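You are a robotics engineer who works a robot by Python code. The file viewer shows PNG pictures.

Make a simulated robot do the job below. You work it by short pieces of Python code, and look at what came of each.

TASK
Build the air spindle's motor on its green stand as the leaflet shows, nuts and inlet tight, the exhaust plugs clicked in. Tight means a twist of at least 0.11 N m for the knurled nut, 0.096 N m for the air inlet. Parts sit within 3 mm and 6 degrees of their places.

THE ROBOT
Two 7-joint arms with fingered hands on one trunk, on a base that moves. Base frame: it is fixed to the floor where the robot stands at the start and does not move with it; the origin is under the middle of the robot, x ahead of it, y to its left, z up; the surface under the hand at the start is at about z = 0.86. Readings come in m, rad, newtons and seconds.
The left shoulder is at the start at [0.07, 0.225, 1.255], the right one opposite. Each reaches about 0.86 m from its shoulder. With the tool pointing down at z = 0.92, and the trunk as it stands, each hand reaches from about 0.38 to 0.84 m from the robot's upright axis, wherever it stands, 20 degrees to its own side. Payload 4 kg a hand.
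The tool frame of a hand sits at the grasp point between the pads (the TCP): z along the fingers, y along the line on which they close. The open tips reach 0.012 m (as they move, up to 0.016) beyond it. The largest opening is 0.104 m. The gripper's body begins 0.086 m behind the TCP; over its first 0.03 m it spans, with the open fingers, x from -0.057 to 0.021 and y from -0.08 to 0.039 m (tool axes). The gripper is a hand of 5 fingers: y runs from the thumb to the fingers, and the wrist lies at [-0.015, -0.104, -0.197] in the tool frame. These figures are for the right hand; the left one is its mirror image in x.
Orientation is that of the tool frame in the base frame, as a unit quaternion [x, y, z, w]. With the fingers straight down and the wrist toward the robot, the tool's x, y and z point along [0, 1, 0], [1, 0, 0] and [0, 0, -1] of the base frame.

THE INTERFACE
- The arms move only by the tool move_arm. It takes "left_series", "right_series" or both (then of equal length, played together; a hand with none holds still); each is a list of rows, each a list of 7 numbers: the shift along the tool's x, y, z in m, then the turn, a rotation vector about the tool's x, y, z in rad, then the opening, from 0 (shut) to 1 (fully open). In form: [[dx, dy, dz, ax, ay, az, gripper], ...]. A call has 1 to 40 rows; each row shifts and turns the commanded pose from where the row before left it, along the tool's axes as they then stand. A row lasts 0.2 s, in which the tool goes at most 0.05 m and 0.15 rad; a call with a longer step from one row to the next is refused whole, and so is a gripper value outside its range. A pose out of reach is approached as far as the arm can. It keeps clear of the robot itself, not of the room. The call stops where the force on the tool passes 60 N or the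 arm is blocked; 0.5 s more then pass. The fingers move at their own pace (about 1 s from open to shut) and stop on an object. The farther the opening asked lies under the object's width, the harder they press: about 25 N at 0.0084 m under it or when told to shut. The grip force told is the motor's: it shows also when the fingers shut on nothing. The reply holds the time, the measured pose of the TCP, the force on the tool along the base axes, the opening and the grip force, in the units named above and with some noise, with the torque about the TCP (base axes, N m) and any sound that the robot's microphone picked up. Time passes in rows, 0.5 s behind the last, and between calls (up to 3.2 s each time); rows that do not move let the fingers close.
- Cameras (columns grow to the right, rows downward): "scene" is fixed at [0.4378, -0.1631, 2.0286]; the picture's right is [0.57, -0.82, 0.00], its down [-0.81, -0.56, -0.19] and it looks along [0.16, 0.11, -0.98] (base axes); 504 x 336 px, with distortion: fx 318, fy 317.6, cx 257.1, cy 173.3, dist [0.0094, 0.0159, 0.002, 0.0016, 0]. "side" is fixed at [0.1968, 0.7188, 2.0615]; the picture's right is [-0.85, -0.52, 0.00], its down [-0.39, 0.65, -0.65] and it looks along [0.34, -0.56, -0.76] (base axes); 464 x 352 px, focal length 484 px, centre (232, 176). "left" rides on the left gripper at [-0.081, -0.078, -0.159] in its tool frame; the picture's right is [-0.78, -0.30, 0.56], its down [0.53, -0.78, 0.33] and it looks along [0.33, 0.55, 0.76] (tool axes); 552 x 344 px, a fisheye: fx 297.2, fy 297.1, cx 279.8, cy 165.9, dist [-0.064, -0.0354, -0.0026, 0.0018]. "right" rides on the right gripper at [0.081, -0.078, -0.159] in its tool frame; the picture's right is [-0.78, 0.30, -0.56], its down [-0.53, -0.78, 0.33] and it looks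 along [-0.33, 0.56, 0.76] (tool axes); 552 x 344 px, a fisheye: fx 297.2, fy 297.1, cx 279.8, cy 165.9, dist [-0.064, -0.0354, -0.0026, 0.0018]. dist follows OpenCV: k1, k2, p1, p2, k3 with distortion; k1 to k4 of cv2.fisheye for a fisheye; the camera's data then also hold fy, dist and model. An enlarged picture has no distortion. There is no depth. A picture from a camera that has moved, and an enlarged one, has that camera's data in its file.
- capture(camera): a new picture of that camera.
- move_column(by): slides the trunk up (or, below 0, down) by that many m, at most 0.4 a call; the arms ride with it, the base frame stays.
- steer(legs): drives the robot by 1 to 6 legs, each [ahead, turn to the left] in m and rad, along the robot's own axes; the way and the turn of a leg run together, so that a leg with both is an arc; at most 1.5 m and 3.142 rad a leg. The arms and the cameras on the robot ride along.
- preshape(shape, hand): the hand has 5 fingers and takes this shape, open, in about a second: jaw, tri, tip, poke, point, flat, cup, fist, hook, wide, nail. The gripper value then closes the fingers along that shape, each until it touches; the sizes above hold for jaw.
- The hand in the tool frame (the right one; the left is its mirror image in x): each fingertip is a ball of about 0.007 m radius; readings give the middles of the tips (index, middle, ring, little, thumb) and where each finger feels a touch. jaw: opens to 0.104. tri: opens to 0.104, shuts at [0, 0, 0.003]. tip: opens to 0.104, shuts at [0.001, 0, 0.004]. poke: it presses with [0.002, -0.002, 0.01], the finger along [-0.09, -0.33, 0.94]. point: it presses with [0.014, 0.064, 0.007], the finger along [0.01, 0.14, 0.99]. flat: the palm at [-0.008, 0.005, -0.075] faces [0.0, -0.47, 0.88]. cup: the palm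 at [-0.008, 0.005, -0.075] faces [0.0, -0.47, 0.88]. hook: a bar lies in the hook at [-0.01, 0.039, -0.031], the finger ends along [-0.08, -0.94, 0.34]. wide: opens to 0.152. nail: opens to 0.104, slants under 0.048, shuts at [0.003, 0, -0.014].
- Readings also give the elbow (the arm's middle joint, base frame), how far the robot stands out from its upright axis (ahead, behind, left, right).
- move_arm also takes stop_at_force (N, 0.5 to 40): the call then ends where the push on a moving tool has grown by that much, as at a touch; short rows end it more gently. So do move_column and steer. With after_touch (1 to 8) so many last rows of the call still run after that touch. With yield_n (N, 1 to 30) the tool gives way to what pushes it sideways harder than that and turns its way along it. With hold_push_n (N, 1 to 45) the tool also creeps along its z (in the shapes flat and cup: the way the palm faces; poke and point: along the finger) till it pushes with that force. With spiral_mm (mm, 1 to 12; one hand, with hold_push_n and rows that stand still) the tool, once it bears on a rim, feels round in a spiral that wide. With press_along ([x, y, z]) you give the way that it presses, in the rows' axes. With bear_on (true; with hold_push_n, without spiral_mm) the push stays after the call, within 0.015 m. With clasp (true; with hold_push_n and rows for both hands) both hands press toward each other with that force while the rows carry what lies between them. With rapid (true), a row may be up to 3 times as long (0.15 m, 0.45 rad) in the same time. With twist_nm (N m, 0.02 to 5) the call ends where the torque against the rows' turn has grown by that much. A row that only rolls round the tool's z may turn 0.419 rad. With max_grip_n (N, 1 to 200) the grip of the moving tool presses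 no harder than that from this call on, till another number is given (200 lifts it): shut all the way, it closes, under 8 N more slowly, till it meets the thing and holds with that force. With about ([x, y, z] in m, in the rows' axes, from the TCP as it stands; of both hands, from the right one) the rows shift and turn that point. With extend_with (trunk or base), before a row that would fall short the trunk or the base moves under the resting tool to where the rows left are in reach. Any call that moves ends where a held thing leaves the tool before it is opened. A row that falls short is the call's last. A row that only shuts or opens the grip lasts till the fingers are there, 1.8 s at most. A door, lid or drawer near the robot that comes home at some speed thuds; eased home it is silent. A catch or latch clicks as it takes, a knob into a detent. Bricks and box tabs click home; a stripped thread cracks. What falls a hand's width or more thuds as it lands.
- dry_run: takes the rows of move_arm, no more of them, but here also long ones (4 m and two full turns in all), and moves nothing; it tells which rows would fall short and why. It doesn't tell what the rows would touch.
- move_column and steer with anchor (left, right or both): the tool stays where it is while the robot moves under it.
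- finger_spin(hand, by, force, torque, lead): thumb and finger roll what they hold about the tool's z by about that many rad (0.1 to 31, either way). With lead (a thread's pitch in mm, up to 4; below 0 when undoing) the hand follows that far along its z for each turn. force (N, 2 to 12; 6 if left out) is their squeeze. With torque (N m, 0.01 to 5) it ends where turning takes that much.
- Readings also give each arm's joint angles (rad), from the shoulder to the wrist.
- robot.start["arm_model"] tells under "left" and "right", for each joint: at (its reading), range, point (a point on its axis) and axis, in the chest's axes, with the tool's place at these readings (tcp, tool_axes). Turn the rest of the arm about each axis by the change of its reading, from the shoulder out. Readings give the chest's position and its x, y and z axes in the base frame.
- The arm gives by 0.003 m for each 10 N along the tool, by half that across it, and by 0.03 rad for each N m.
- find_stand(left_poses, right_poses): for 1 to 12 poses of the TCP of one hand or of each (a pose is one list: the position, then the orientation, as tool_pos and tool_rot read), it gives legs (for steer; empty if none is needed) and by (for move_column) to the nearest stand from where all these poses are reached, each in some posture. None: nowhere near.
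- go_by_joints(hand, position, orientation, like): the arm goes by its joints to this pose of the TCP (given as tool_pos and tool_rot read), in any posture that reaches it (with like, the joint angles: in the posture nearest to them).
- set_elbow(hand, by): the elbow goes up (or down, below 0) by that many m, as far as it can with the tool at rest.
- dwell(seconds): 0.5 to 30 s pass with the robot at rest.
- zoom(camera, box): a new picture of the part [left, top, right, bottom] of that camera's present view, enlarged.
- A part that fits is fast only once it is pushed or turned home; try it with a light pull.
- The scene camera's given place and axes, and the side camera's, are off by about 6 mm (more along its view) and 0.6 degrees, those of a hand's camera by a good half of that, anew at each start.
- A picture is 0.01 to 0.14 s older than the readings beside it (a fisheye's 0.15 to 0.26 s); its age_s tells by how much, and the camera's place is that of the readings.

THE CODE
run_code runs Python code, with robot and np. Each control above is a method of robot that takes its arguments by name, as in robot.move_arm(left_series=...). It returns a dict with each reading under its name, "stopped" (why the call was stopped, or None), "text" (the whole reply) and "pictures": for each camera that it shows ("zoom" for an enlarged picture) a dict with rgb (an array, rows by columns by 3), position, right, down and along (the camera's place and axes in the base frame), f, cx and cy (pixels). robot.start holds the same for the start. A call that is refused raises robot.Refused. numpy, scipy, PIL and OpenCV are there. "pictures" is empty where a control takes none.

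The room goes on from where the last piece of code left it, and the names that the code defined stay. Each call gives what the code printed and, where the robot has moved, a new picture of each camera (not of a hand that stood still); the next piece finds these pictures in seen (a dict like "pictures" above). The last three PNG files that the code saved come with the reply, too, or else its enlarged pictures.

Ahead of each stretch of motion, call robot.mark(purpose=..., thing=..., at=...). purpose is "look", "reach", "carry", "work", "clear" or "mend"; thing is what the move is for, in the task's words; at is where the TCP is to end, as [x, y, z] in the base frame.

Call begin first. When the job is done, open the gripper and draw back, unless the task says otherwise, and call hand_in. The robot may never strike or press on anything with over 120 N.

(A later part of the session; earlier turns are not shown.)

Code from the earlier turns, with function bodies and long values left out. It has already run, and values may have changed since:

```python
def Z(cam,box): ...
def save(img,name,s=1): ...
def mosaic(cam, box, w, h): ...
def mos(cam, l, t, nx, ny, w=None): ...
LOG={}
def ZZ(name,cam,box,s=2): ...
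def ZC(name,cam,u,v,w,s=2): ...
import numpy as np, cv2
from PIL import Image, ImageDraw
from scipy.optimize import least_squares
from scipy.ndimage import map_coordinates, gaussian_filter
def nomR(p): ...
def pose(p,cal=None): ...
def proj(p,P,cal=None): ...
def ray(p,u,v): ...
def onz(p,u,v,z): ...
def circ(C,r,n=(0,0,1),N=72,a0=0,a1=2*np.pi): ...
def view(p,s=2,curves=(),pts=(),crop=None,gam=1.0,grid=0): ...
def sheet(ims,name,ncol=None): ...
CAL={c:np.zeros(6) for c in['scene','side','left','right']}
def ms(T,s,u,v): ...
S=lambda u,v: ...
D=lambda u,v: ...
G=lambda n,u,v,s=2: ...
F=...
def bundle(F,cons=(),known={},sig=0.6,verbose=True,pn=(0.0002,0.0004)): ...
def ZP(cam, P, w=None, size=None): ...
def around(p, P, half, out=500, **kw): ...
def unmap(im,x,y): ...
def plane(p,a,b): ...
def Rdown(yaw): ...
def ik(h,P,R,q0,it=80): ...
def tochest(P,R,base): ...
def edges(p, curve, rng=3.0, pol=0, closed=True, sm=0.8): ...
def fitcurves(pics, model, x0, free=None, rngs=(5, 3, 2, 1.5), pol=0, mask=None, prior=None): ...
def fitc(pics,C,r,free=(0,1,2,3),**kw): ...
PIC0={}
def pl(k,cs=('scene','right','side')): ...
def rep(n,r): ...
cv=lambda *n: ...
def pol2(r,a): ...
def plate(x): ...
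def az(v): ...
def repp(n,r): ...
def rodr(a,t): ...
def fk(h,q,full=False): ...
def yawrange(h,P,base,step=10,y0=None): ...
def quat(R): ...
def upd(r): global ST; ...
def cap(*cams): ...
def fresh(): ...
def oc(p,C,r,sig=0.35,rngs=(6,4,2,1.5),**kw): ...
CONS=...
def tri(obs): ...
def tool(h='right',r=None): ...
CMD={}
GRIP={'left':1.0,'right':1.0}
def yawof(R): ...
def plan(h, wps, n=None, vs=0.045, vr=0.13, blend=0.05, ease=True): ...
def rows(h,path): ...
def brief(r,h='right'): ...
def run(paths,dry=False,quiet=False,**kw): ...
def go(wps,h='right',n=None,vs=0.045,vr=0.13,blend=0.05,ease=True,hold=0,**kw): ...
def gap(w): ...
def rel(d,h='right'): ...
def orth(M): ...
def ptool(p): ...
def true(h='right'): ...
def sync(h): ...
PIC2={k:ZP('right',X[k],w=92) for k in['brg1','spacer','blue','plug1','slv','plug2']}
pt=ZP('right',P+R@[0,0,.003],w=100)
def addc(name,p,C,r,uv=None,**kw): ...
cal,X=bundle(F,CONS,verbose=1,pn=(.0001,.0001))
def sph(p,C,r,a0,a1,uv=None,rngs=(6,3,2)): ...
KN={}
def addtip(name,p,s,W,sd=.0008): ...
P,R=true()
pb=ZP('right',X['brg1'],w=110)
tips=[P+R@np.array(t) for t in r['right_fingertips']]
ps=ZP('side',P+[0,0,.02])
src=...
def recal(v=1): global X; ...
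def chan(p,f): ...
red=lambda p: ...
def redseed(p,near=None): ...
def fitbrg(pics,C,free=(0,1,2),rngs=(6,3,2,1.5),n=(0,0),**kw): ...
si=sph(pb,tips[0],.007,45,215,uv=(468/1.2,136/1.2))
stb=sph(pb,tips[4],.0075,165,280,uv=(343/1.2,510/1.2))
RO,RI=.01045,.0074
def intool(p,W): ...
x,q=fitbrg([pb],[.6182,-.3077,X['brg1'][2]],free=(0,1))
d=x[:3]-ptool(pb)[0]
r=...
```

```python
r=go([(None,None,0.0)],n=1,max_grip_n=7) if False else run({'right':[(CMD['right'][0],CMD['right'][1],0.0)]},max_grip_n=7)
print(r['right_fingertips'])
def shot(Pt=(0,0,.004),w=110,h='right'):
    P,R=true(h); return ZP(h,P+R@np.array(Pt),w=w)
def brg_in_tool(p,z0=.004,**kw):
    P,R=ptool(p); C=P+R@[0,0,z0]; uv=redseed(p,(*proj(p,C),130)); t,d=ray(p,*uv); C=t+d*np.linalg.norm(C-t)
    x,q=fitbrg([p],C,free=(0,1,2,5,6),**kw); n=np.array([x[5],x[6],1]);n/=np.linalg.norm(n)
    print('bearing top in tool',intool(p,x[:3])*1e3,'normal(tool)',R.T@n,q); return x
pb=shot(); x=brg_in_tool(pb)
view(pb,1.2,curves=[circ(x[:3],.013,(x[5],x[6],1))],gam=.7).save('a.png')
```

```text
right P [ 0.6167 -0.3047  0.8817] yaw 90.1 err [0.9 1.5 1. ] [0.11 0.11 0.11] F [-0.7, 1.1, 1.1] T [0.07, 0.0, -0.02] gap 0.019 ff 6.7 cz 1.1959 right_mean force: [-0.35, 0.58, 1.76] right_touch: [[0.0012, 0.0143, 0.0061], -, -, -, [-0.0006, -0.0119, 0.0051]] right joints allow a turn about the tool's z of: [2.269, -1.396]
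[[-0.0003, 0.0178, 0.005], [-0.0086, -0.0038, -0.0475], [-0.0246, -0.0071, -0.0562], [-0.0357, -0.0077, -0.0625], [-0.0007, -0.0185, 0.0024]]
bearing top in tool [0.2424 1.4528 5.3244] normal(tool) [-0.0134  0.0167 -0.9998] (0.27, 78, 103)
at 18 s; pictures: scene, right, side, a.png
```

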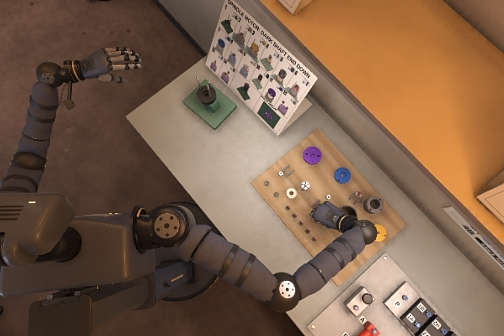

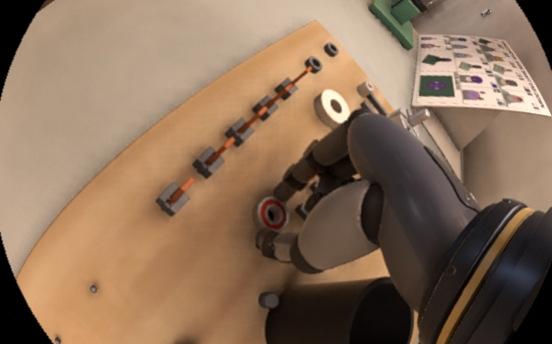

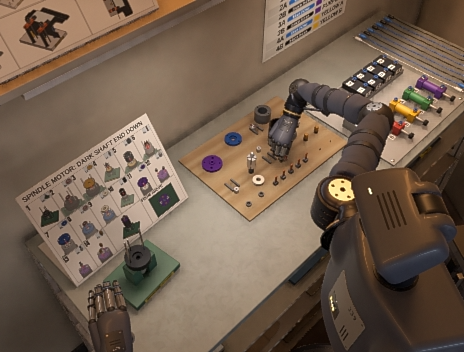

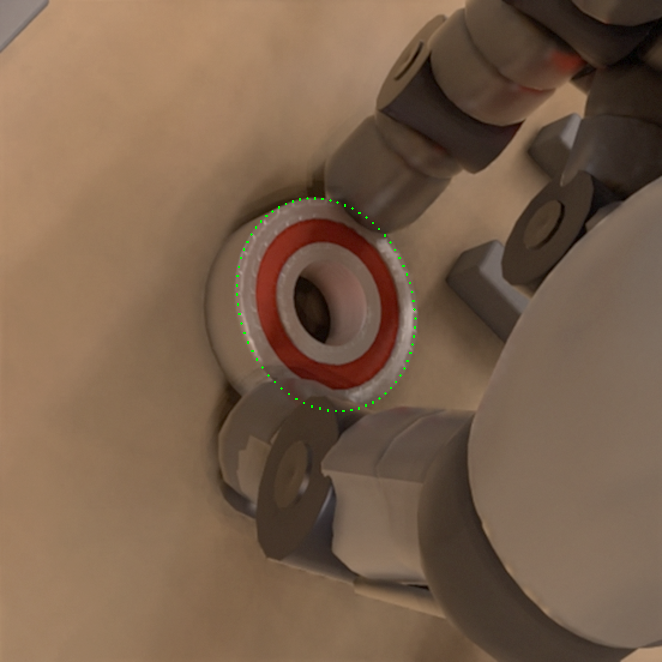

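```python
def lift(h_=.016,step=.008,h='right'):
    P,R=CMD[h]; n=int(np.ceil(h_/step)); return [(P+[0,0,h_*(i+1)/n],R,GRIP[h]) for i in range(n)]
def carry(wps,pre=.016,step=.008,h='right',hold=1,dry=False,**kw):
    a=lift(pre,step,h) if pre else []; keep=CMD[h]
    if a: CMD[h]=a[-1][:2]
    pk={k:kw.pop(k) for k in('vs','vr','blend') if k in kw}
    b=plan(h,wps,**pk); CMD[h]=keep; p=a+b+[b[-1]]*hold
    if dry: return run({h:p[:40]},dry=True)
    while len(p)>40:
        r=run({h:p[:40]},**kw); p=p[40:]
        if r['stopped']: return r
    return run({h:p},**kw)
B=X['pocket'].copy()
robot.mark(purpose='carry',thing='first bearing',at=[B[0],B[1],0.99])
r=carry([(rel([0,0,.11]),None),([.72,.17,1.10],Rdown(52)),([B[0],B[1],1.088],Rdown(47))])
pb=shot(); x=brg_in_tool(pb); cap('left')
P,R=true()
pL=ZP('left',P+[0,0,.02],w=170)
def upright(im,p,P):
    a=proj(p,np.array(P));b=proj(p,np.array(P)+[0,0,.01]);d=b-a
    return im.rotate(np.degrees(np.arctan2(d[0],-d[1])),Image.BICUBIC)
tips=[P+R@np.array(t) for t in r['right_fingertips']]
grid=[np.array([P+R@[0,y,z] for y in np.arange(-.06,.061,.01)]) for z in np.arange(-.10,.011,.01)]
sheet([view(pb,1.2,curves=[circ(x[:3],.013,(x[5],x[6],1))],gam=.7),upright(view(pL,1.8,pts=tips,curves=[np.vstack(grid)],gam=.5),pL,P)],'a.png')
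```

```text
right P [0.75   0.2831 1.0877] yaw 47.1 err [ 1.  -0.1 -0.3] [ 0.11 -0.04  0.08] F [-0.3, -0.4, -0.8] T [0.01, -0.03, 0.03] gap 0.0138 ff 3.8 cz 1.1961 right_touch: [[0.0006, 0.0096, 0.0056], -, -, -, [-0.0018, -0.0152, 0.0105]] right joints allow a turn about the tool's z of: [2.793, -3.142]
bearing top in tool [ 4.571  -3.9155  2.8067] normal(tool) [-0.0002 -0.0402 -0.9992] (0.32, 22, 31)
at 22 s; pictures: scene, right, side, a.png
```

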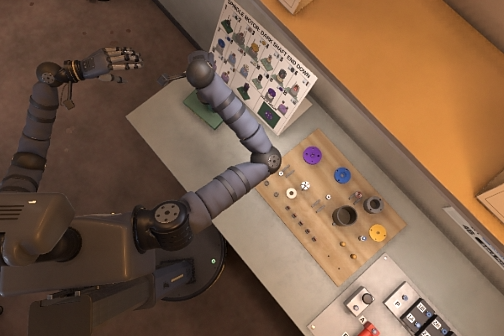

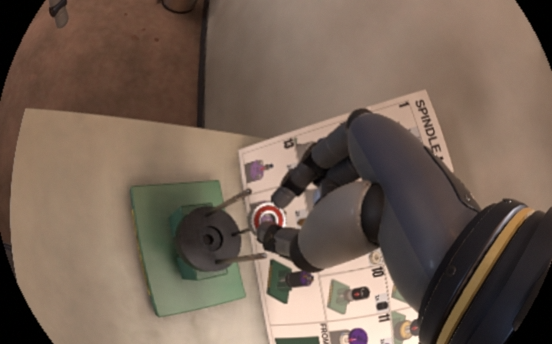

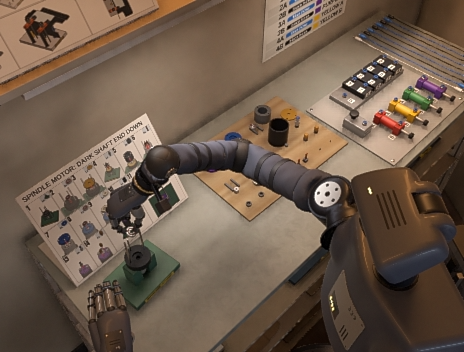

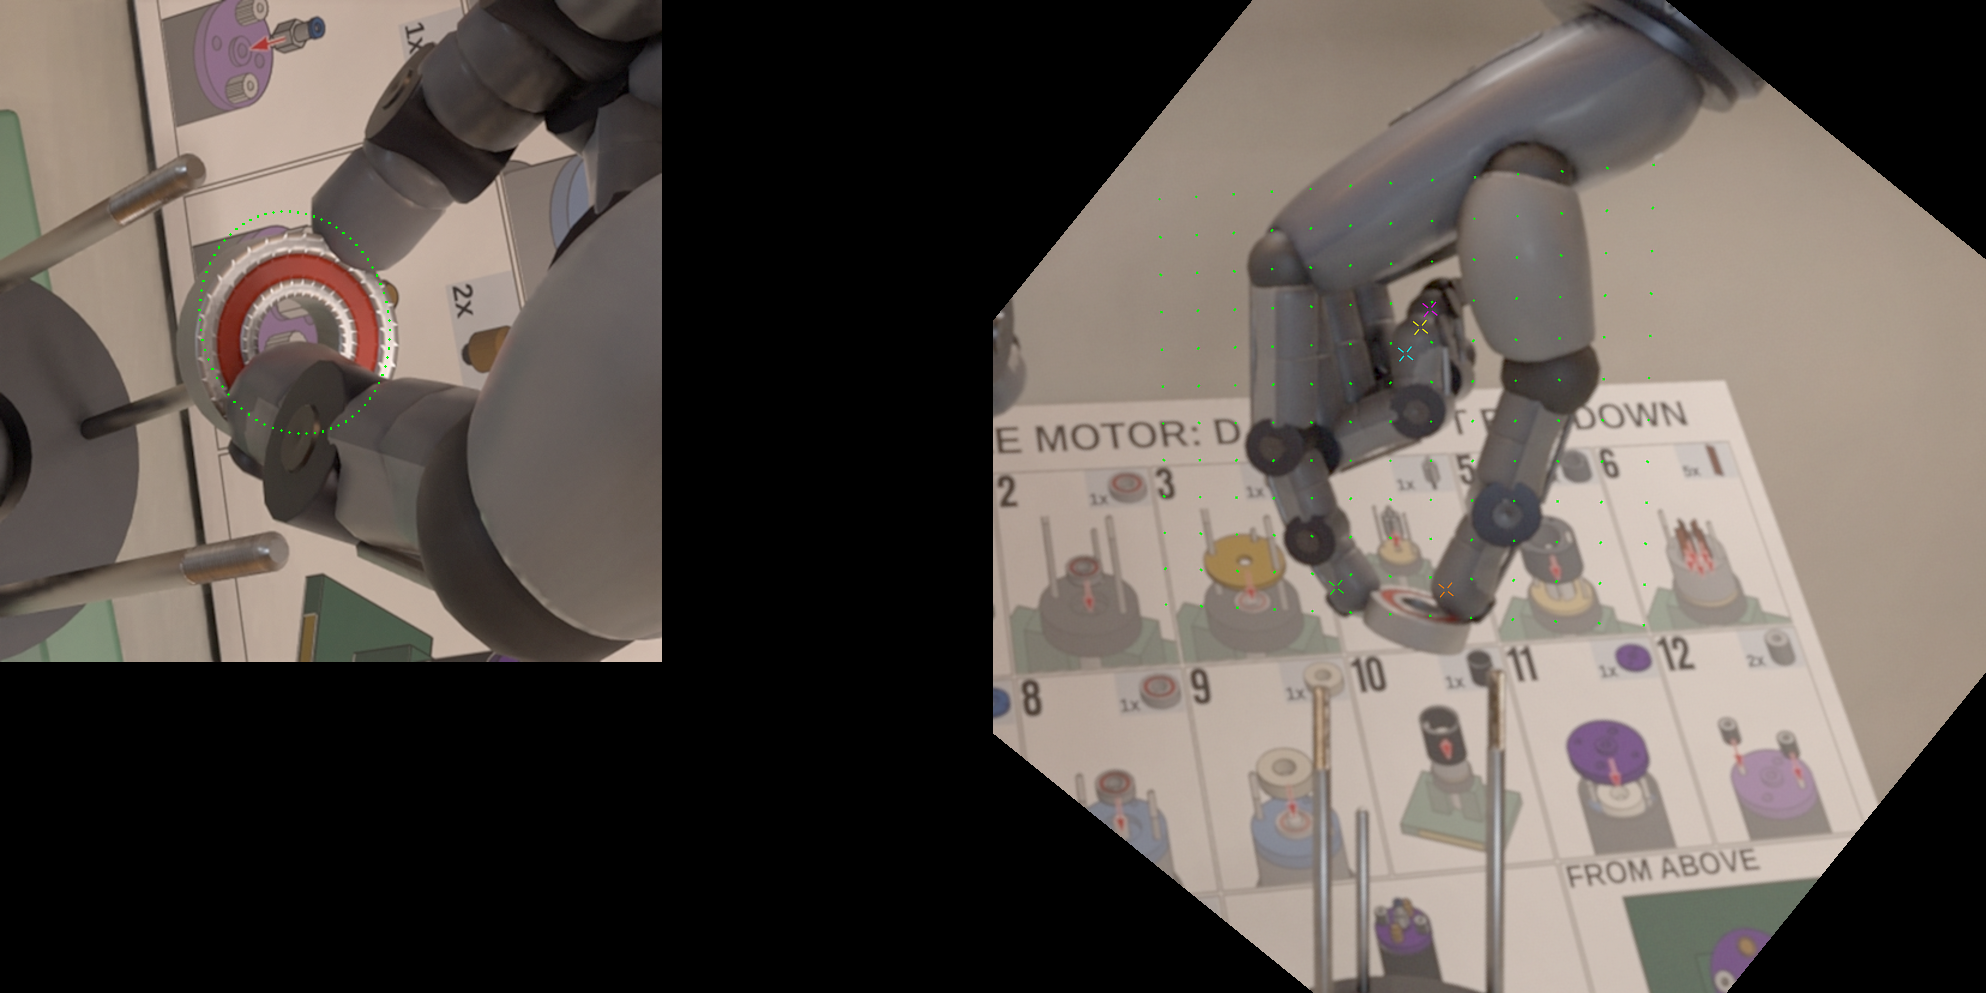

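```python
lib6=r'''
def line(a,b,N=30): return np.linspace(np.array(a,float),np.array(b,float),N)
def sil(p,a,b,r,N=30):
    a=np.array(a,float);b=np.array(b,float);t,_=pose(p); ax=(b-a)/np.linalg.norm(b-a); d=t-a; d=d-ax*(d@ax); L=np.linalg.norm(d); d/=L; e=np.cross(ax,d); c=r/L; s=np.sqrt(1-c*c)
    return [(line(a+r*(c*d+k*s*e),b+r*(c*d+k*s*e),N),False,0) for k in(1,-1)]
def C_(C,r,n=(0,0,1),N=72,pol=0): return (circ(C,r,n,N),True,pol)
def nearhalf(p,C,r,n=(0,0,1),N=36,half=80,far=False):
    n=np.array(n,float);n/=np.linalg.norm(n);t,_=pose(p); d=t-C; d=d-n*(d@n); d/=np.linalg.norm(d); d=-d if far else d; e=np.cross(n,d); th=np.radians(np.linspace(-half,half,N))
    return (C+r*(np.outer(np.cos(th),d)+np.outer(np.sin(th),e)),False,0)
def fitm(pics,model,x0,free=None,rngs=(5,3,2,1.5),prior=None,camf=None,wts=None,minstr=4):
    # model(x,p)->list of (pts,closed,pol[,picture to take edges from]); camf(x,p)-> picture with altered pose
    x=np.array(x0,float); free=list(range(len(x))) if free is None else list(free); camf=camf or (lambda x,p:p)
    for p in pics:
        if '_g' not in p: p['_g']=gaussian_filter(np.asarray(p['rgb']).astype(float),(.8,.8,0))
    for rg in rngs:
        E=[]
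        for p in pics:
            q=camf(x,p); L=[]
            for c in model(x,q):
                e,nn,ok,mx=edges(q,c[0],rg,c[2],c[1]); L.append((e,nn,ok&(mx>minstr)))
            E.append(L)
        def res(y,split=False):
            xx=x.copy();xx[free]=x[free]+y; o=[]
            for i,(p,L) in enumerate(zip(pics,E)):
                q=camf(xx,p); cs=model(xx,q)
                o.append(np.concatenate([((proj(q,c[0])-e)*nn).sum(1)[ok] for c,(e,nn,ok) in zip(cs,L)]+[np.zeros(0)])*(1 if wts is None else wts[i]))
            if split: return o
            return np.concatenate(o+([np.atleast_1d(prior(xx))] if prior else []))
        s=least_squares(lambda y:res(y-1e-3),np.full(len(free),1e-3),loss='cauchy',f_scale=max(.35,rg/4),x_scale=1e-3,max_nfev=40); rr=res(s.x-1e-3,True); x[free]+=s.x-1e-3
    return x,[(round(float(np.median(np.abs(r))),2) if len(r) else None,int((np.abs(r)<.7).sum()),len(r)) for r in rr]
def shifted(p,d): q=dict(p); q['position']=np.array(p['position'])+d; return q
UP=np.array([0,0,1.])
def studs(): return [B+pol2(.025,A0+np.pi/2),B+pol2(.025,A0-np.pi/2)]
def pinp(): return B+pol2(.025,A0)
LEVEL=0.0   # height of the stack, hides the studs below it
def standm(p):
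    o=[]
    for s in studs():
        if LEVEL<.07: o+=sil(p,s+UP*(LEVEL+.003),s+UP*.075,RSTUD)
    if LEVEL<.04: o+=sil(p,pinp()+UP*(LEVEL+.003),pinp()+UP*.05,RPIN,20)
    if LEVEL==0: o+=[C_(B,RBASE),C_(B,RPOCK)]
    o+=[nearhalf(p,B-UP*HBASE,RBASE)]
    return o+EXTRA(p)
EXTRA=lambda p:[]
def reg(p,rngs=(10,6,3,2,1.5),sd=.0015,d0=(0,0,0),v=True):
    x,q=fitm([p],lambda x,p:standm(p),d0,rngs=rngs,camf=lambda x,p:shifted(p,x),prior=lambda x:x/sd*.3)
    if v: print('reg',p['cam'],np.round(x*1e3,2),q)
    return x
def cv_(m): return [c[0] for c in m]
def upright(p,P,half,out=600,**kw):
    im=around(p,P,half*1.42,int(out*1.42),**kw); a=proj(p,np.array(P));b=proj(p,np.array(P)+[0,0,.01]);d=b-a
    im=im.rotate(np.degrees(np.arctan2(d[0],-d[1])),Image.BICUBIC); m=(im.width-out)//2
    return im.crop((m,m,m+out,m+out))
'''
open('lib6.py','w').write(lib6); exec(lib6)
A0=az(X['studL']-X['studR'])-np.pi/2; RSTUD,RPIN,RBASE,RPOCK,HBASE=.0025,.002,.0346,.0134,.016
print(np.degrees(A0))
pLs=ZP('left',B+[0,0,.04],w=100); pRs=ZP('right',B+[0,0,.04],w=120); pSs=ZP('side',B+[0,0,.04])
# fit stand model itself with all three views
def sm2(x,p):
    Bc=x[:3];o=[]
    for k in(1,-1):
        s=Bc+pol2(x[4],x[3]+k*np.pi/2); o+=sil(p,s+UP*.003,s+UP*.075,x[5])
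    s=Bc+pol2(x[4],x[3]); o+=sil(p,s+UP*.003,s+UP*.05,x[6],20)
    return o+[C_(Bc,x[7]),C_(Bc,x[8]),nearhalf(p,Bc-UP*x[9],x[7])]
for p in(pLs,pRs,pSs): p['d']=reg(p)
pics=[shifted(p,p['d']) for p in(pLs,pRs,pSs)]
x,q=fitm(pics,sm2,np.r_[B,A0,.025,RSTUD,RPIN,RBASE,RPOCK,HBASE],rngs=(8,4,2,1.5)); print(x*1e3,np.degrees(x[3]),q)
sheet([view(p,1.15,curves=cv_(sm2(x,p)),gam=.6) for p in pics],'a.png')
pLb=ZP('left',P+[0,0,-.008],w=92); pSb=ZP('side',P)
sheet([upright(pLb,P+[0,0,-.006],.028,600,gam=.6),around(pSb,P+[0,0,-.006],.028,600,gam=.6)],'b.png')
```

```text
-6.280613704756616
reg left [ 16.27 -10.9   -8.87] [(0.29, 67, 87)]
reg right [-0.37  0.85 -1.07] [(0.26, 243, 271)]
reg side [-1.57  1.13  2.92] [(0.2, 267, 279)]
[ 748.9969  283.1719  965.0231 -108.9195   25.0465    2.4692    1.9463   34.497    13.3436   19.8101] -6.240625877889004 [(0.31, 68, 87), (0.16, 265, 289), (0.16, 298, 305)]
at 22 s; pictures: a.png, b.png
```

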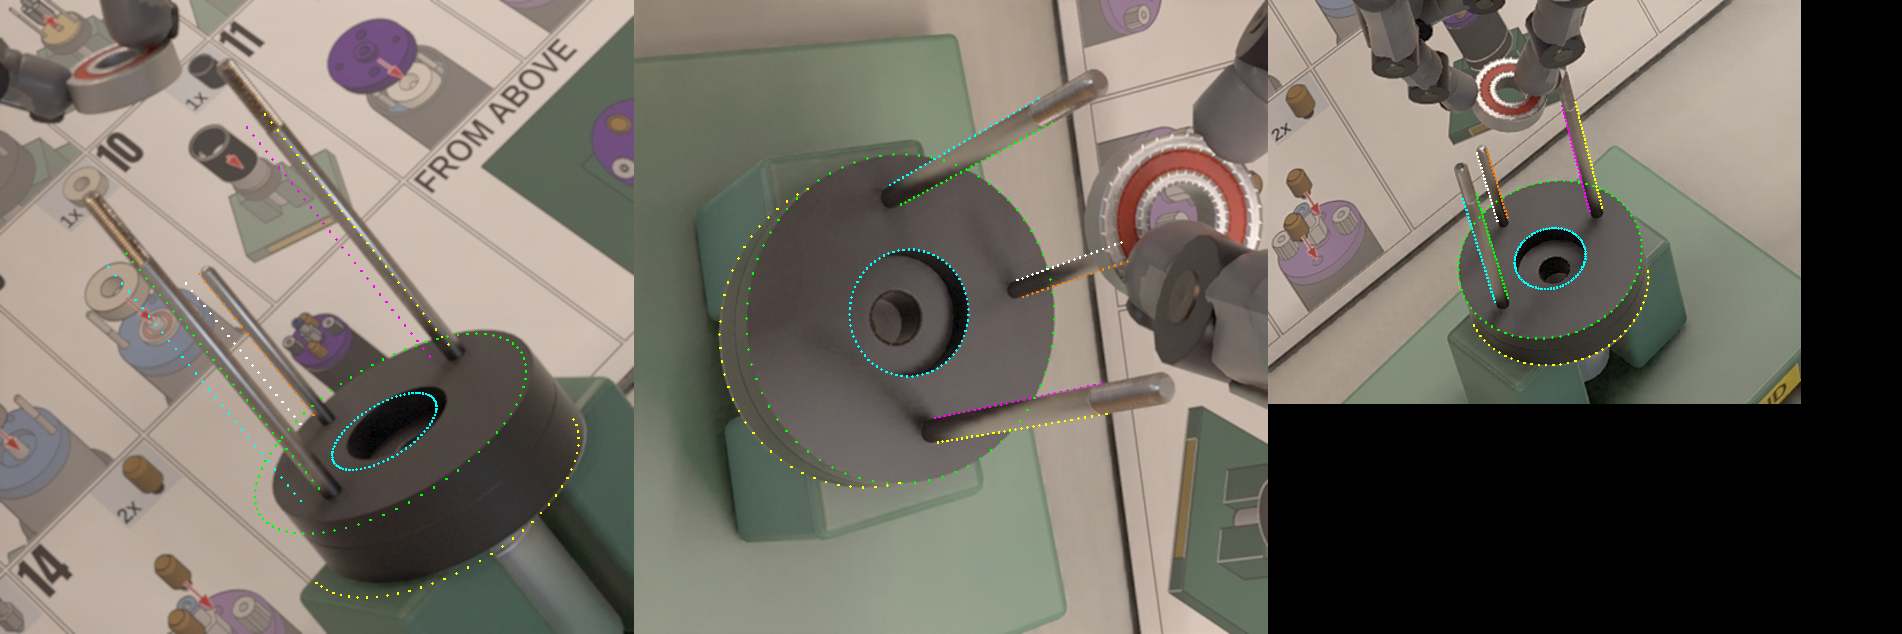

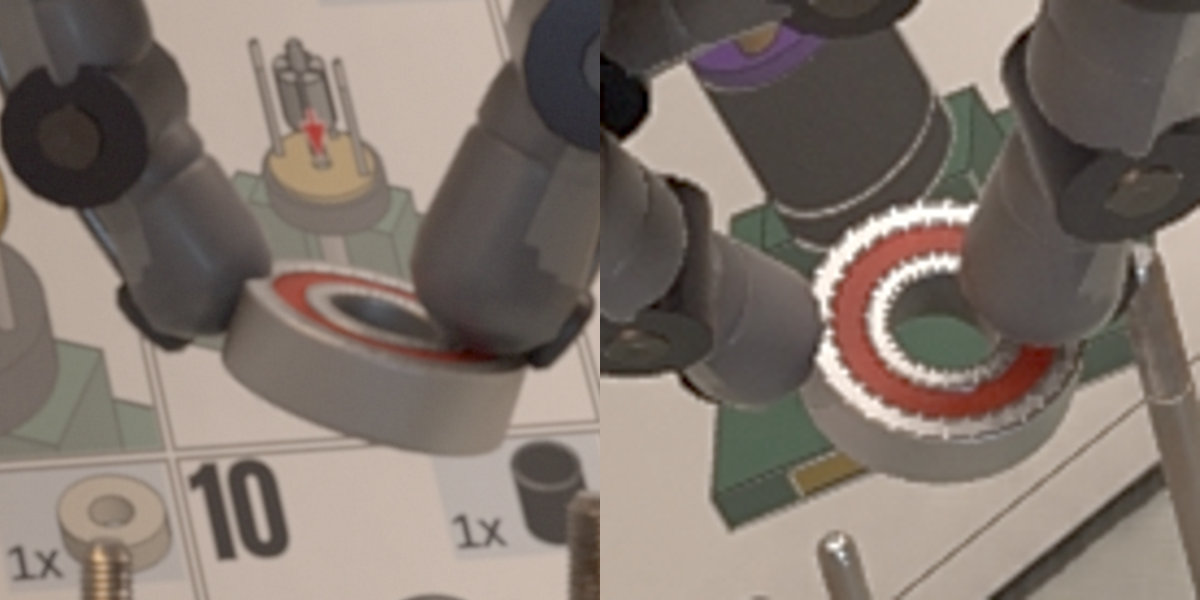

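```python
lib7=r'''
def coarse(p,m,Rg=25,cap_=12):
    g=gaussian_filter(np.asarray(p['rgb']).astype(float)**.7*5.2,(1.2,1.2,0)); gy,gx=np.gradient(g,axis=(0,1)); H,W=g.shape[:2]
    Q=[];N=[]
    for c in m:
        q=proj(p,c[0]); tn=np.roll(q,-1,0)-np.roll(q,1,0) if c[1] else np.gradient(q,axis=0); tn/=np.linalg.norm(tn,axis=1)[:,None]+1e-9
        Q.append(q);N.append(np.c_[tn[:,1],-tn[:,0]])
    Q=np.floor(np.vstack(Q)).astype(int);N=np.vstack(N); best=(-1,0,0); sh=np.arange(-Rg,Rg+1)
    S_=np.zeros((len(sh),len(sh)))
    for i,dy in enumerate(sh):
        y=np.clip(Q[:,1]+dy,0,H-1)[None,:]; x=np.clip(Q[:,0][None,:]+sh[:,None],0,W-1)
        a=np.linalg.norm(gx[y,x]*N[None,:,0,None]+gy[y,x]*N[None,:,1,None],axis=2); b=np.linalg.norm(-gx[y,x]*N[None,:,1,None]+gy[y,x]*N[None,:,0,None],axis=2)
        S_[i]=np.clip(a-b,0,cap_).sum(1)
    i,j=np.unravel_index(S_.argmax(),S_.shape); return np.array([sh[j],sh[i]],float)
def px2w(p,C,duv):
    # world displacement (perpendicular to the ray) of C for an image shift
    t,_=pose(p); uv=proj(p,np.array(C)); d=ray(p,*(uv+duv))[1]; return t+d*np.linalg.norm(C-t)-C
def reg(p,rngs=(3,2,1.5),v=True,Rg=28,m=None):
    m=m or standm; C=B+UP*.03; t,_=pose(p); a=(C-t)/np.linalg.norm(C-t)
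    d0=-px2w(p,C,coarse(p,m(p),Rg if p['cam']!='side' else 4))
    x,q=fitm([p],lambda x,p:m(p),d0,rngs=rngs,camf=lambda x,p:shifted(p,x),prior=lambda x:np.array([(x@a)/.001*.15]))
    if v: print('reg',p['cam'],np.round(x*1e3,2),'along %.1f'%(x@a*1e3),q)
    return x
'''
open('lib7.py','w').write(lib7); exec(lib7)
A0=np.radians(-6.24); RSTUD,RPIN,RBASE,RPOCK,HBASE=.00247,.00195,.0345,.01335,.0198
for p in(pLs,pRs,pSs): p['d']=reg(p)
pics=[shifted(p,p['d']) for p in(pLs,pRs,pSs)]
x,q=fitm(pics,sm2,np.r_[B,A0,.025,RSTUD,RPIN,RBASE,RPOCK,HBASE],rngs=(3,2,1.5)); print(x*1e3,np.degrees(x[3]),q)
DL,DR,DS=[p['d'] for p in(pLs,pRs,pSs)]
def brgm(x,p,outer=True):
    n=np.array([x[3],x[4],1.]);n/=np.linalg.norm(n); C=x[:3]
    if p.get('red'): return [C_(C,RO,n,pol=-1),C_(C,RI,n,pol=1)]
    return [nearhalf(p,C-n*.0077,.0129,n)]+sil(p,C-n*.001,C-n*.007,.013,8)
def R_(p): q=red(p); q['red']=1; return q
pb=shot(w=100)
pp=[shifted(pb,DR),shifted(pLb,DL),shifted(pSb,DS)]
P,R=ptool(pp[0]); print('tool',P)
n0=R@np.array([0,-np.sin(np.radians(17)),-np.cos(np.radians(17))]); C0=P+R@[0,-.003,.007]
x0=np.r_[C0,n0[:2]/n0[2]]
obs=[]
for p in pp:
    m=brgm(x0,{**p,'red':1}); obs.append((p,*(proj(p,C0)+coarse(red(p),m,25))))
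C0,e=tri(obs); print(e); x0[:3]=C0
x,q=fitm([R_(p) for p in pp]+[pp[1]],brgm,x0,rngs=(6,4,2,1.5)); nb=np.r_[x[3:5],1];nb/=np.linalg.norm(nb)
print(q,'tool-frame top',R.T@(x[:3]-P)*1e3,'n',R.T@nb,'tilt',np.degrees(np.arccos(nb[2])))
sheet([around(p,x[:3],.022,500,curves=cv_(brgm(x,{**p,'red':1})+brgm(x,p)),gam=.6) for p in pp],'a.png')
```

```text
reg left [ 6.48  0.6  -1.65] along 5.1 [(0.32, 294, 312)]
reg right [-0.35  0.85 -1.3 ] along 1.0 [(0.16, 266, 291)]
reg side [-0.67  0.44  1.11] along -1.4 [(0.14, 297, 306)]
[ 748.9835  283.1738  964.977  -108.8917   25.0375    2.4458    1.9048   34.4533   13.2987   19.9675] -6.239035352504185 [(0.26, 295, 314), (0.15, 267, 287), (0.13, 297, 308)]
tool [0.7501 0.2838 1.0856]
[0.6359 0.1995 0.4599]
[(0.27, 74, 89), (0.44, 75, 103), (0.78, 39, 97), (0.31, 33, 35)] tool-frame top [ 1.673  -4.441   6.3183] n [ 0.0906 -0.2481 -0.9645] tilt 15.418085079914194
at 22 s; pictures: a.png
```

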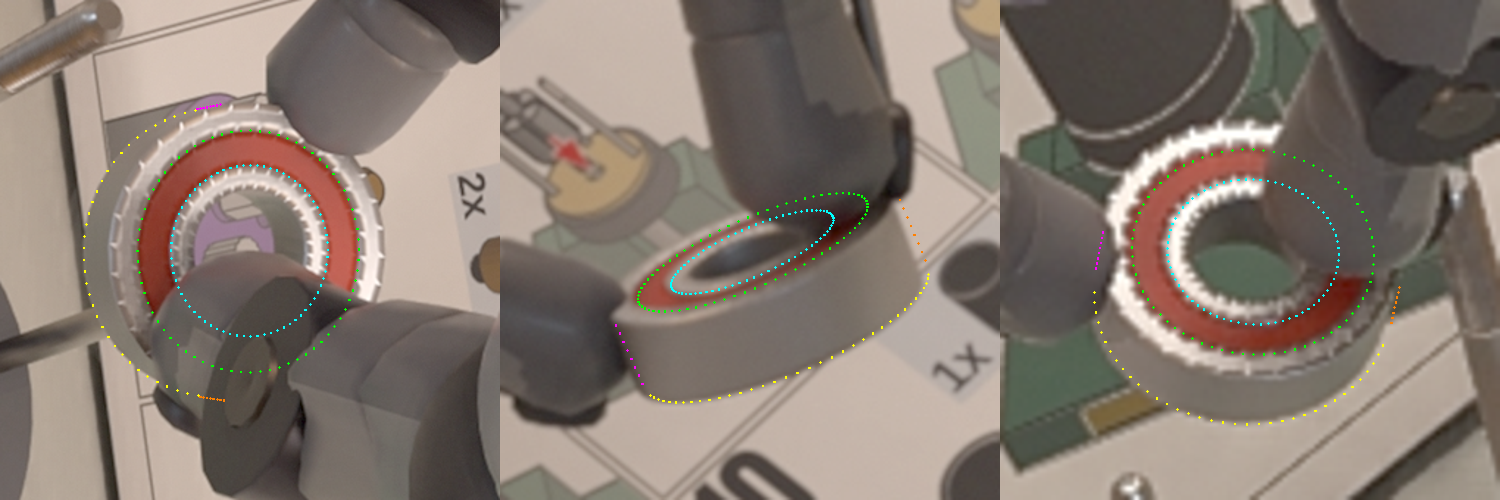

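```python
def capsule(a,b,r0,r1=None,n=8):
    r1=r0 if r1 is None else r1
    return [(np.array(a)+(np.array(b)-np.array(a))*t,r0+(r1-r0)*t) for t in np.linspace(0,1,n)]
def handmodel(w=.022):
    # tip shape, w = gap; mm
    e=(w-.020)*500; H={}
    H['index']=capsule((0,17+e,4),(2,26.5+e*.8,-8),7,8)+capsule((2,26.5+e*.8,-8),(6,36+e*.45,-30),8,9)+capsule((6,36+e*.45,-30),(11,35,-77),8.5,8.5)
    H['thumb']=capsule((0,-17-e,3),(0,-26-e*.8,-14),7.5,9.5)+capsule((0,-26-e*.8,-14),(1,-34-e*.4,-47),9,11)+capsule((1,-33-e*.4,-55),(2,-27-e*.15,-78),12,15.5)+capsule((2,-27-e*.15,-78),(2,-28,-97),15.5,13)
    H['mid']=capsule((-8,34,-78),(-9,25.5,-30),8.5)+capsule((-9,25.5,-30),(-9,.5,-39),8.5,7.5)+capsule((-9,.5,-39),(-8.6,-3.8,-47.5),7.5,7)
    H['ring']=capsule((-26,30,-80),(-25,21,-36),8.5)+capsule((-25,21,-36),(-25,-2,-45),8.5,7.5)+capsule((-25,-2,-45),(-24.6,-7,-56),7.5,7)
    H['little']=capsule((-43,24,-84),(-40,16,-46),8)+capsule((-40,16,-46),(-38,-3,-52),8,7)+capsule((-38,-3,-52),(-36,-7.7,-62),7)
    H['palm']=[(np.array([x,y,-75-12/.88+(y-5)*.534]),12) for x in(-45,-35,-25,-15,-5,3,10) for y in range(-60,25,8)]
    return {k:(np.array([c for c,r in v],float)/1e3,np.array([r for c,r in v])/1e3) for k,v in H.items()}
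def posts(): return {'studL':(studs()[0],.0965,.0025),'studR':(studs()[1],.0965,.0025),'pin':(pinp(),.0535,.002)}
def clear(P,R,w=.022,obs=None,n=3):
    o=[]
    for k,(c,r) in handmodel(w).items():
        W=P+c@R.T
        for j,(s,h,rs) in (obs or posts()).items():
            dr=np.linalg.norm(W[:,:2]-s[:2],axis=1)-rs; dz=W[:,2]-s[2]-h
            d=np.where(dz>0,np.hypot(np.maximum(dr,0),dz),dr)-r; o.append((round(float(d.min()*1e3),1),k,j))
    return sorted(o)[:n]
tb=R.T@(x[:3]-P); nt=R.T@nb
def level(nt,yaw):
    R0=Rdown(yaw); v=R0@nt; a=np.cross(v,UP); s=np.linalg.norm(a)
    return R0 if s<1e-9 else rodr(a/s,np.arctan2(s,v@UP))@R0
nt2=nt.copy(); nt2[0]=.03; nt2/=np.linalg.norm(nt2)
for yaw in(20,26,32,38,44):
    Rl=level(nt2,yaw); print(yaw,[clear(B+UP*hh-Rl@tb,Rl,.014,n=2) for hh in(.04,.025,.02)])
```

```text
20 [[(0.6, 'index', 'pin'), (6.9, 'thumb', 'studR')], [(-1.3, 'mid', 'pin'), (0.6, 'index', 'pin')], [(-5.3, 'mid', 'pin'), (0.6, 'index', 'pin')]]
26 [[(2.8, 'index', 'pin'), (5.4, 'thumb', 'studR')], [(-0.4, 'mid', 'pin'), (2.8, 'index', 'pin')], [(-4.4, 'mid', 'pin'), (2.8, 'index', 'pin')]]
32 [[(4.0, 'thumb', 'studR'), (4.9, 'index', 'pin')], [(0.9, 'mid', 'pin'), (3.0, 'thumb', 'studR')], [(-2.6, 'mid', 'pin'), (3.0, 'thumb', 'studR')]]
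38 [[(2.5, 'thumb', 'studR'), (6.8, 'index', 'pin')], [(2.0, 'thumb', 'studR'), (2.5, 'mid', 'pin')], [(-1.0, 'mid', 'pin'), (2.0, 'thumb', 'studR')]]
44 [[(1.2, 'thumb', 'studR'), (7.6, 'index', 'studL')], [(1.0, 'thumb', 'studR'), (4.5, 'mid', 'pin')], [(1.0, 'thumb', 'studR'), (1.1, 'mid', 'pin')]]
at 22 s; pictures: none, as the robot has not moved
```

```python
Rl=level(nt2,35)
off=CMD['right'][0]-P   # commanded minus true
print(off)
robot.mark(purpose='carry',thing='first bearing',at=list(B+UP*.025-Rl@tb))
r=go([(B+UP*.108-Rl@tb+off,Rl),(B+UP*.042-Rl@tb+off,Rl)],vs=.012,vr=.08,blend=.004,stop_at_force=3,hold=1)
def views(C,wl=92,wr=110,regs=('left','right'),stand_w=(100,130)):
    fresh(); o={}
    for c in('right','left','side'):
        if c=='side': d=DS
        elif c in regs: ps=ZP(c,B+[0,0,.035],w=stand_w[c=='right']); d=reg(ps); LOG['reg'+c]=shifted(ps,d)
        else: d=DL if c=='left' else np.zeros(3)
        o[c]=shifted(ZP(c,C,w={'left':wl,'right':wr}.get(c)),d)
    return o
def meas_brg(V,x0,cams=('right','left','side')):
    pp=[V[c] for c in cams]; x0=np.array(x0,float)
    C0,e=tri([(p,*(proj(p,x0[:3])+coarse(red(p),brgm(x0,{**p,'red':1}),20))) for p in pp]); x0[:3]=C0
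    x,q=fitm([R_(p) for p in pp]+[V['left']],brgm,x0,rngs=(5,3,2,1.5)); print('tri',e,q)
    n=np.r_[x[3:5],1];n/=np.linalg.norm(n); print('bearing mid - B',(x[:3]-n*.004-B)*1e3,'n',n); return x
V=views(B+UP*.04)
x=meas_brg(V,np.r_[B+UP*.042,0,0])
sheet([around(V['right'],x[:3]-UP*.01,.035,600,curves=cv_(brgm(x,{**V['right'],'red':1})+standm(V['right'])),gam=.6),upright(V['left'],x[:3]+UP*.01,.05,600,curves=cv_(brgm(x,V['left'])+standm(V['left'])),gam=.55),around(V['side'],x[:3],.05,600,gam=.55)],'a.png')
```

```text
[-0.0011 -0.0007  0.0024]
right P [0.7551 0.2849 1.015 ] yaw 35.2 err [1.4 0.5 0.7] [-0.09 -0.01  0.02] F [-0.9, 0.4, -0.4] T [0.01, -0.01, 0.02] gap 0.0121 ff 3.0 cz 1.1968 right_touch: [[0.0005, 0.0074, 0.0057], -, -, -, [-0.0022, -0.0165, 0.0112]] right joints allow a turn about the tool's z of: [2.269, -1.92]
reg right [-0.33  0.42 -0.31] along 0.1 [(0.4, 187, 226)]
reg left [ 6.13  0.25 -1.37] along 5.0 [(0.34, 262, 293)]
tri [0.3115 0.1035 0.4011] [(0.4, 68, 95), (0.21, 62, 80), (0.56, 71, 96), (0.2, 41, 44)]
bearing mid - B [ 0.573  -0.8543 39.7024] n [-0.0447  0.0668  0.9968]
at 26 s; pictures: scene, right, side, a.png
```

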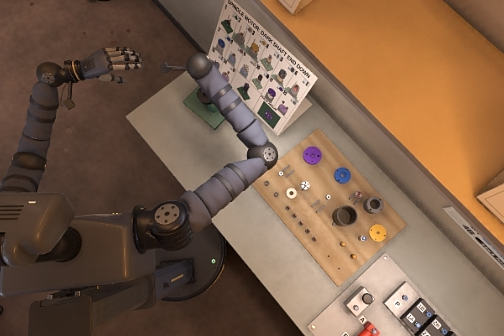

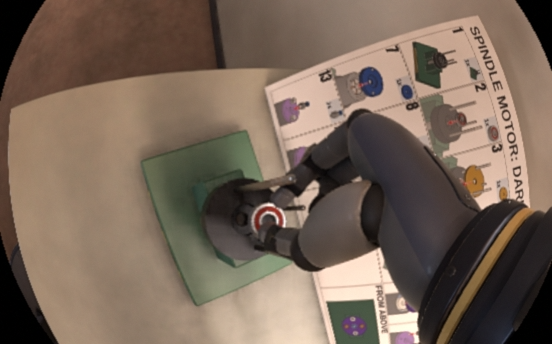

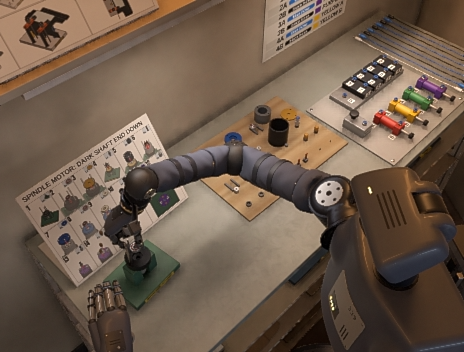

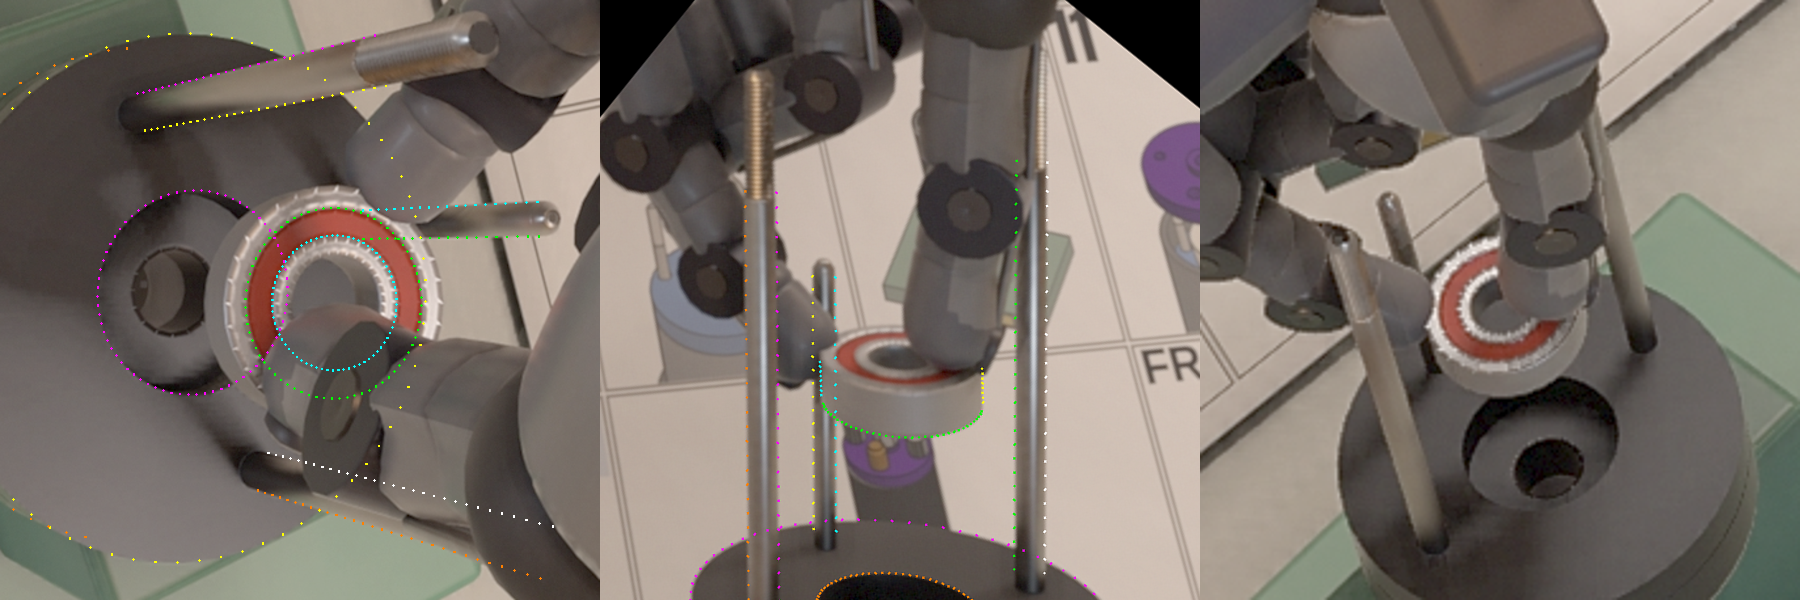

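```python
def mid(x): n=np.r_[x[3:5],1];n/=np.linalg.norm(n); return x[:3]-n*.004
d=B-mid(x); d[2]=-.0195
r=go([(rel(d),None)],vs=.004,stop_at_force=2.5,hold=1)
V=views(B+UP*.022)
x=meas_brg(V,np.r_[x[:3]+d,x[3:5]])
sheet([around(V['right'],x[:3]-UP*.01,.035,600,curves=cv_(brgm(x,{**V['right'],'red':1})+standm(V['right'])),gam=.6),upright(V['left'],x[:3]+UP*.015,.045,600,curves=cv_(brgm(x,V['left'])),gam=.55),around(V['side'],x[:3],.05,600,gam=.55)],'a.png')
```

```text
right P [0.7535 0.2868 0.9936] yaw 35.2 err [ 0.4  1.6 -1.2] [-0.04  0.09  0.01] F [-0.1, 0.0, -0.9] T [0.0, 0.04, 0.01] gap 0.0121 ff 3.7 cz 1.1968 right_touch: [[0.001, 0.0081, 0.0061], -, -, -, [-0.0025, -0.0162, 0.0109]] right joints allow a turn about the tool's z of: [2.269, -2.094]
reg right [-0.87  0.54  0.08] along -0.5 [(0.28, 176, 198)]
reg left [ 6.34 -0.05 -1.5 ] along 5.3 [(0.35, 227, 258)]
tri [0.3591 0.0757 0.3438] [(0.27, 74, 94), (0.3, 59, 77), (0.16, 99, 103), (0.36, 45, 46)]
bearing mid - B [-0.6365  0.448  17.737 ] n [-0.0483  0.0617  0.9969]
at 28 s; pictures: scene, right, side, a.png
```

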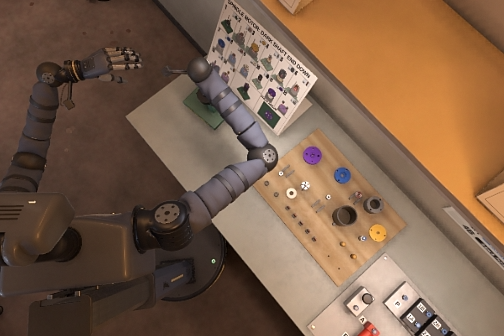

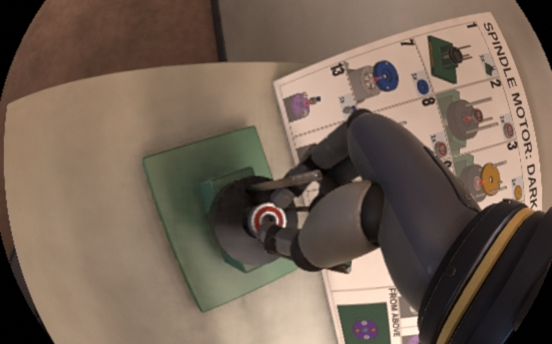

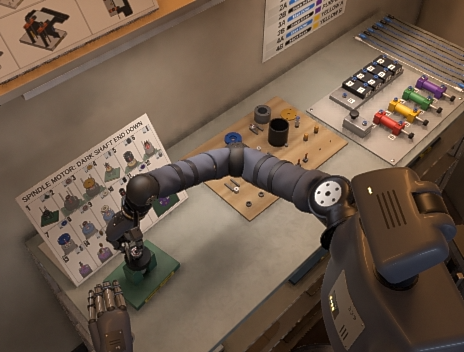

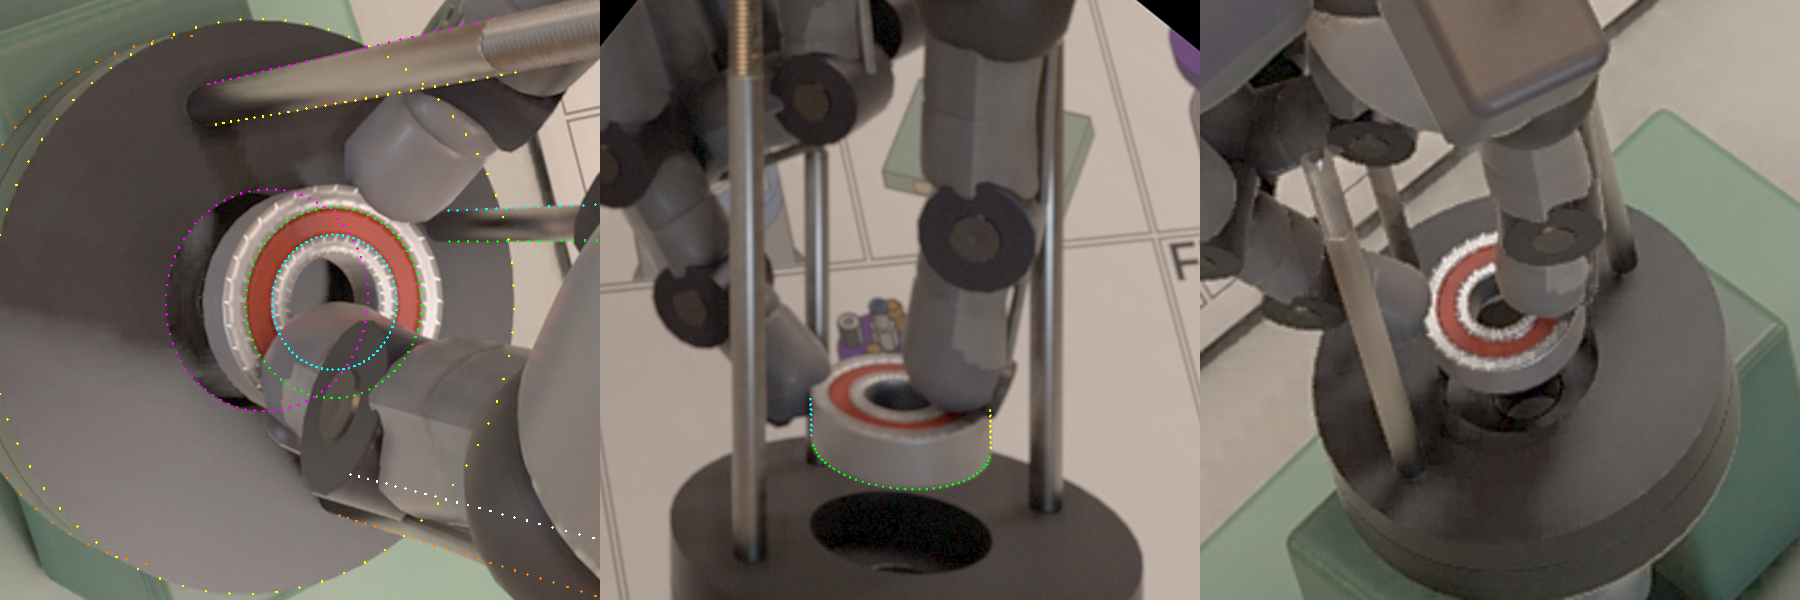

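```python
d=B-mid(x); d[2]=0
r=go([(rel(d),None)],hold=2)
V=views(B+UP*.022)
x=meas_brg(V,np.r_[x[:3]+d,x[3:5]])
```

```text
right P [0.7539 0.286  0.9943] yaw 35.2 err [ 0.1  1.2 -0.5] [-0.04  0.09  0.01] F [-0.3, 0.9, -0.5] T [0.0, -0.01, -0.01] gap 0.0121 ff 3.4 cz 1.1968 right_mean force: [0.29, 0.4, -0.24] right_touch: [[0.0005, 0.0079, 0.0056], -, -, -, [-0.0022, -0.0164, 0.0109]] right joints allow a turn about the tool's z of: [2.269, -2.094]
reg right [-0.83  0.36  0.16] along -0.5 [(0.31, 168, 198)]
reg left [ 6.31  0.14 -1.48] along 5.2 [(0.35, 234, 261)]
tri [0.2352 0.195  0.0692] [(0.27, 70, 94), (0.27, 60, 77), (0.2, 96, 101), (0.3, 45, 46)]
bearing mid - B [-0.0235  0.1807 17.2614] n [-0.0513  0.0601  0.9969]
at 29 s; pictures: scene, side, 230_zoom.png, 231_zoom.png, 232_zoom.png
```

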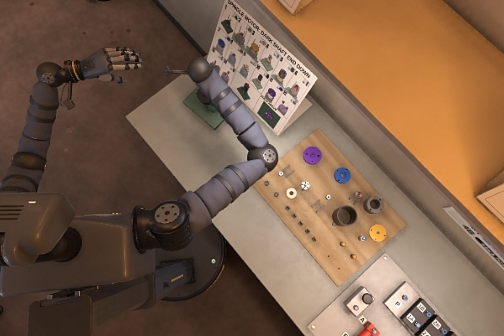

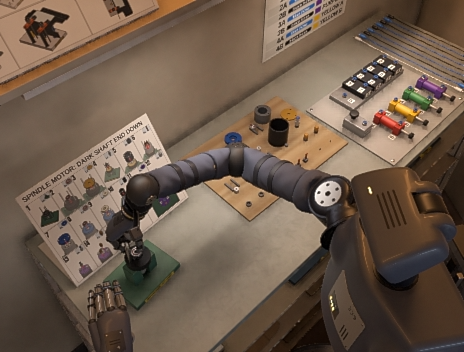

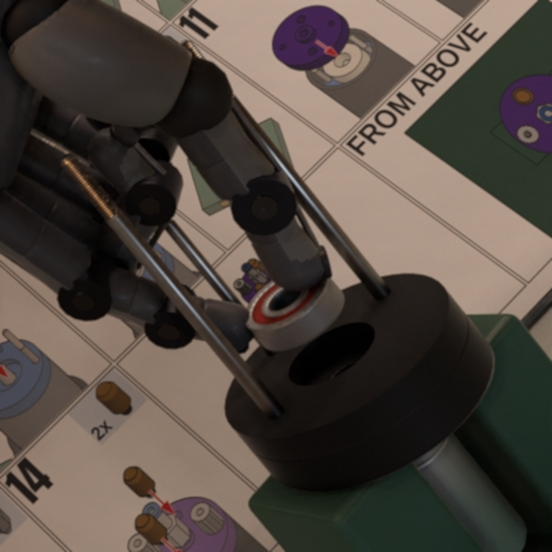

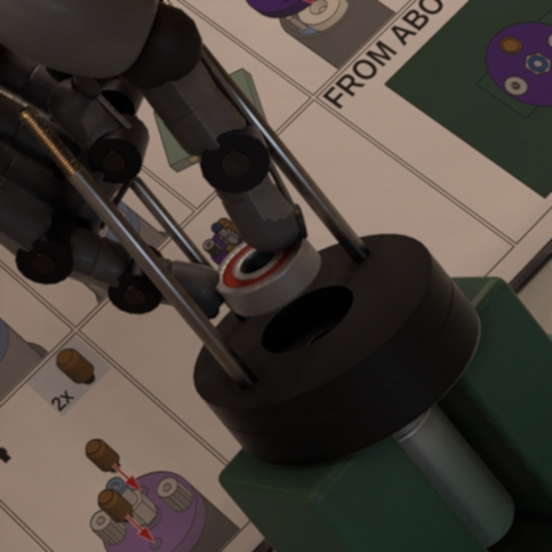

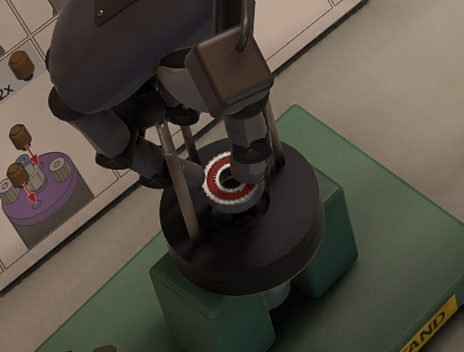

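```python
def nopic(): Image.new('RGB',(8,8)).save('a.png')
def grip(w,h='right',hold=0,**kw): return run({h:[(CMD[h][0],CMD[h][1],min(1,gap(w)))]*(1+hold)},**kw)
robot.mark(purpose='clear',thing='first bearing',at=list(CMD['right'][0]))
r=grip(.028,hold=1)
V=views(B+UP*.005)
sheet([around(V['right'],B,.03,500,gam=.6),upright(V['left'],B+UP*.01,.035,500,gam=.55),around(V['side'],B,.04,500,gam=.55)],'a.png')
```

```text
right P [0.754  0.2877 0.9967] yaw 35.2 err [0.2 2.9 1.9] [-0.09 -0.26  0.04] F [-1.2, 2.7, 4.2] T [-0.08, -0.07, 0.07] gap 0.0288 ff 0.1 cz 1.197 right_mean force: [-0.44, 0.51, 1.65] right_touch: [-, [-0.0155, 0.0074, -0.0247], -, -, -] right joints allow a turn about the tool's z of: [2.269, -2.094]
reg right [-1.8  -0.48 -0.56] along -0.0 [(0.37, 145, 187)]
reg left [ 5.11 -0.97 -1.92] along 5.1 [(0.32, 199, 225)]
at 31 s; pictures: scene, right, side, a.png
```

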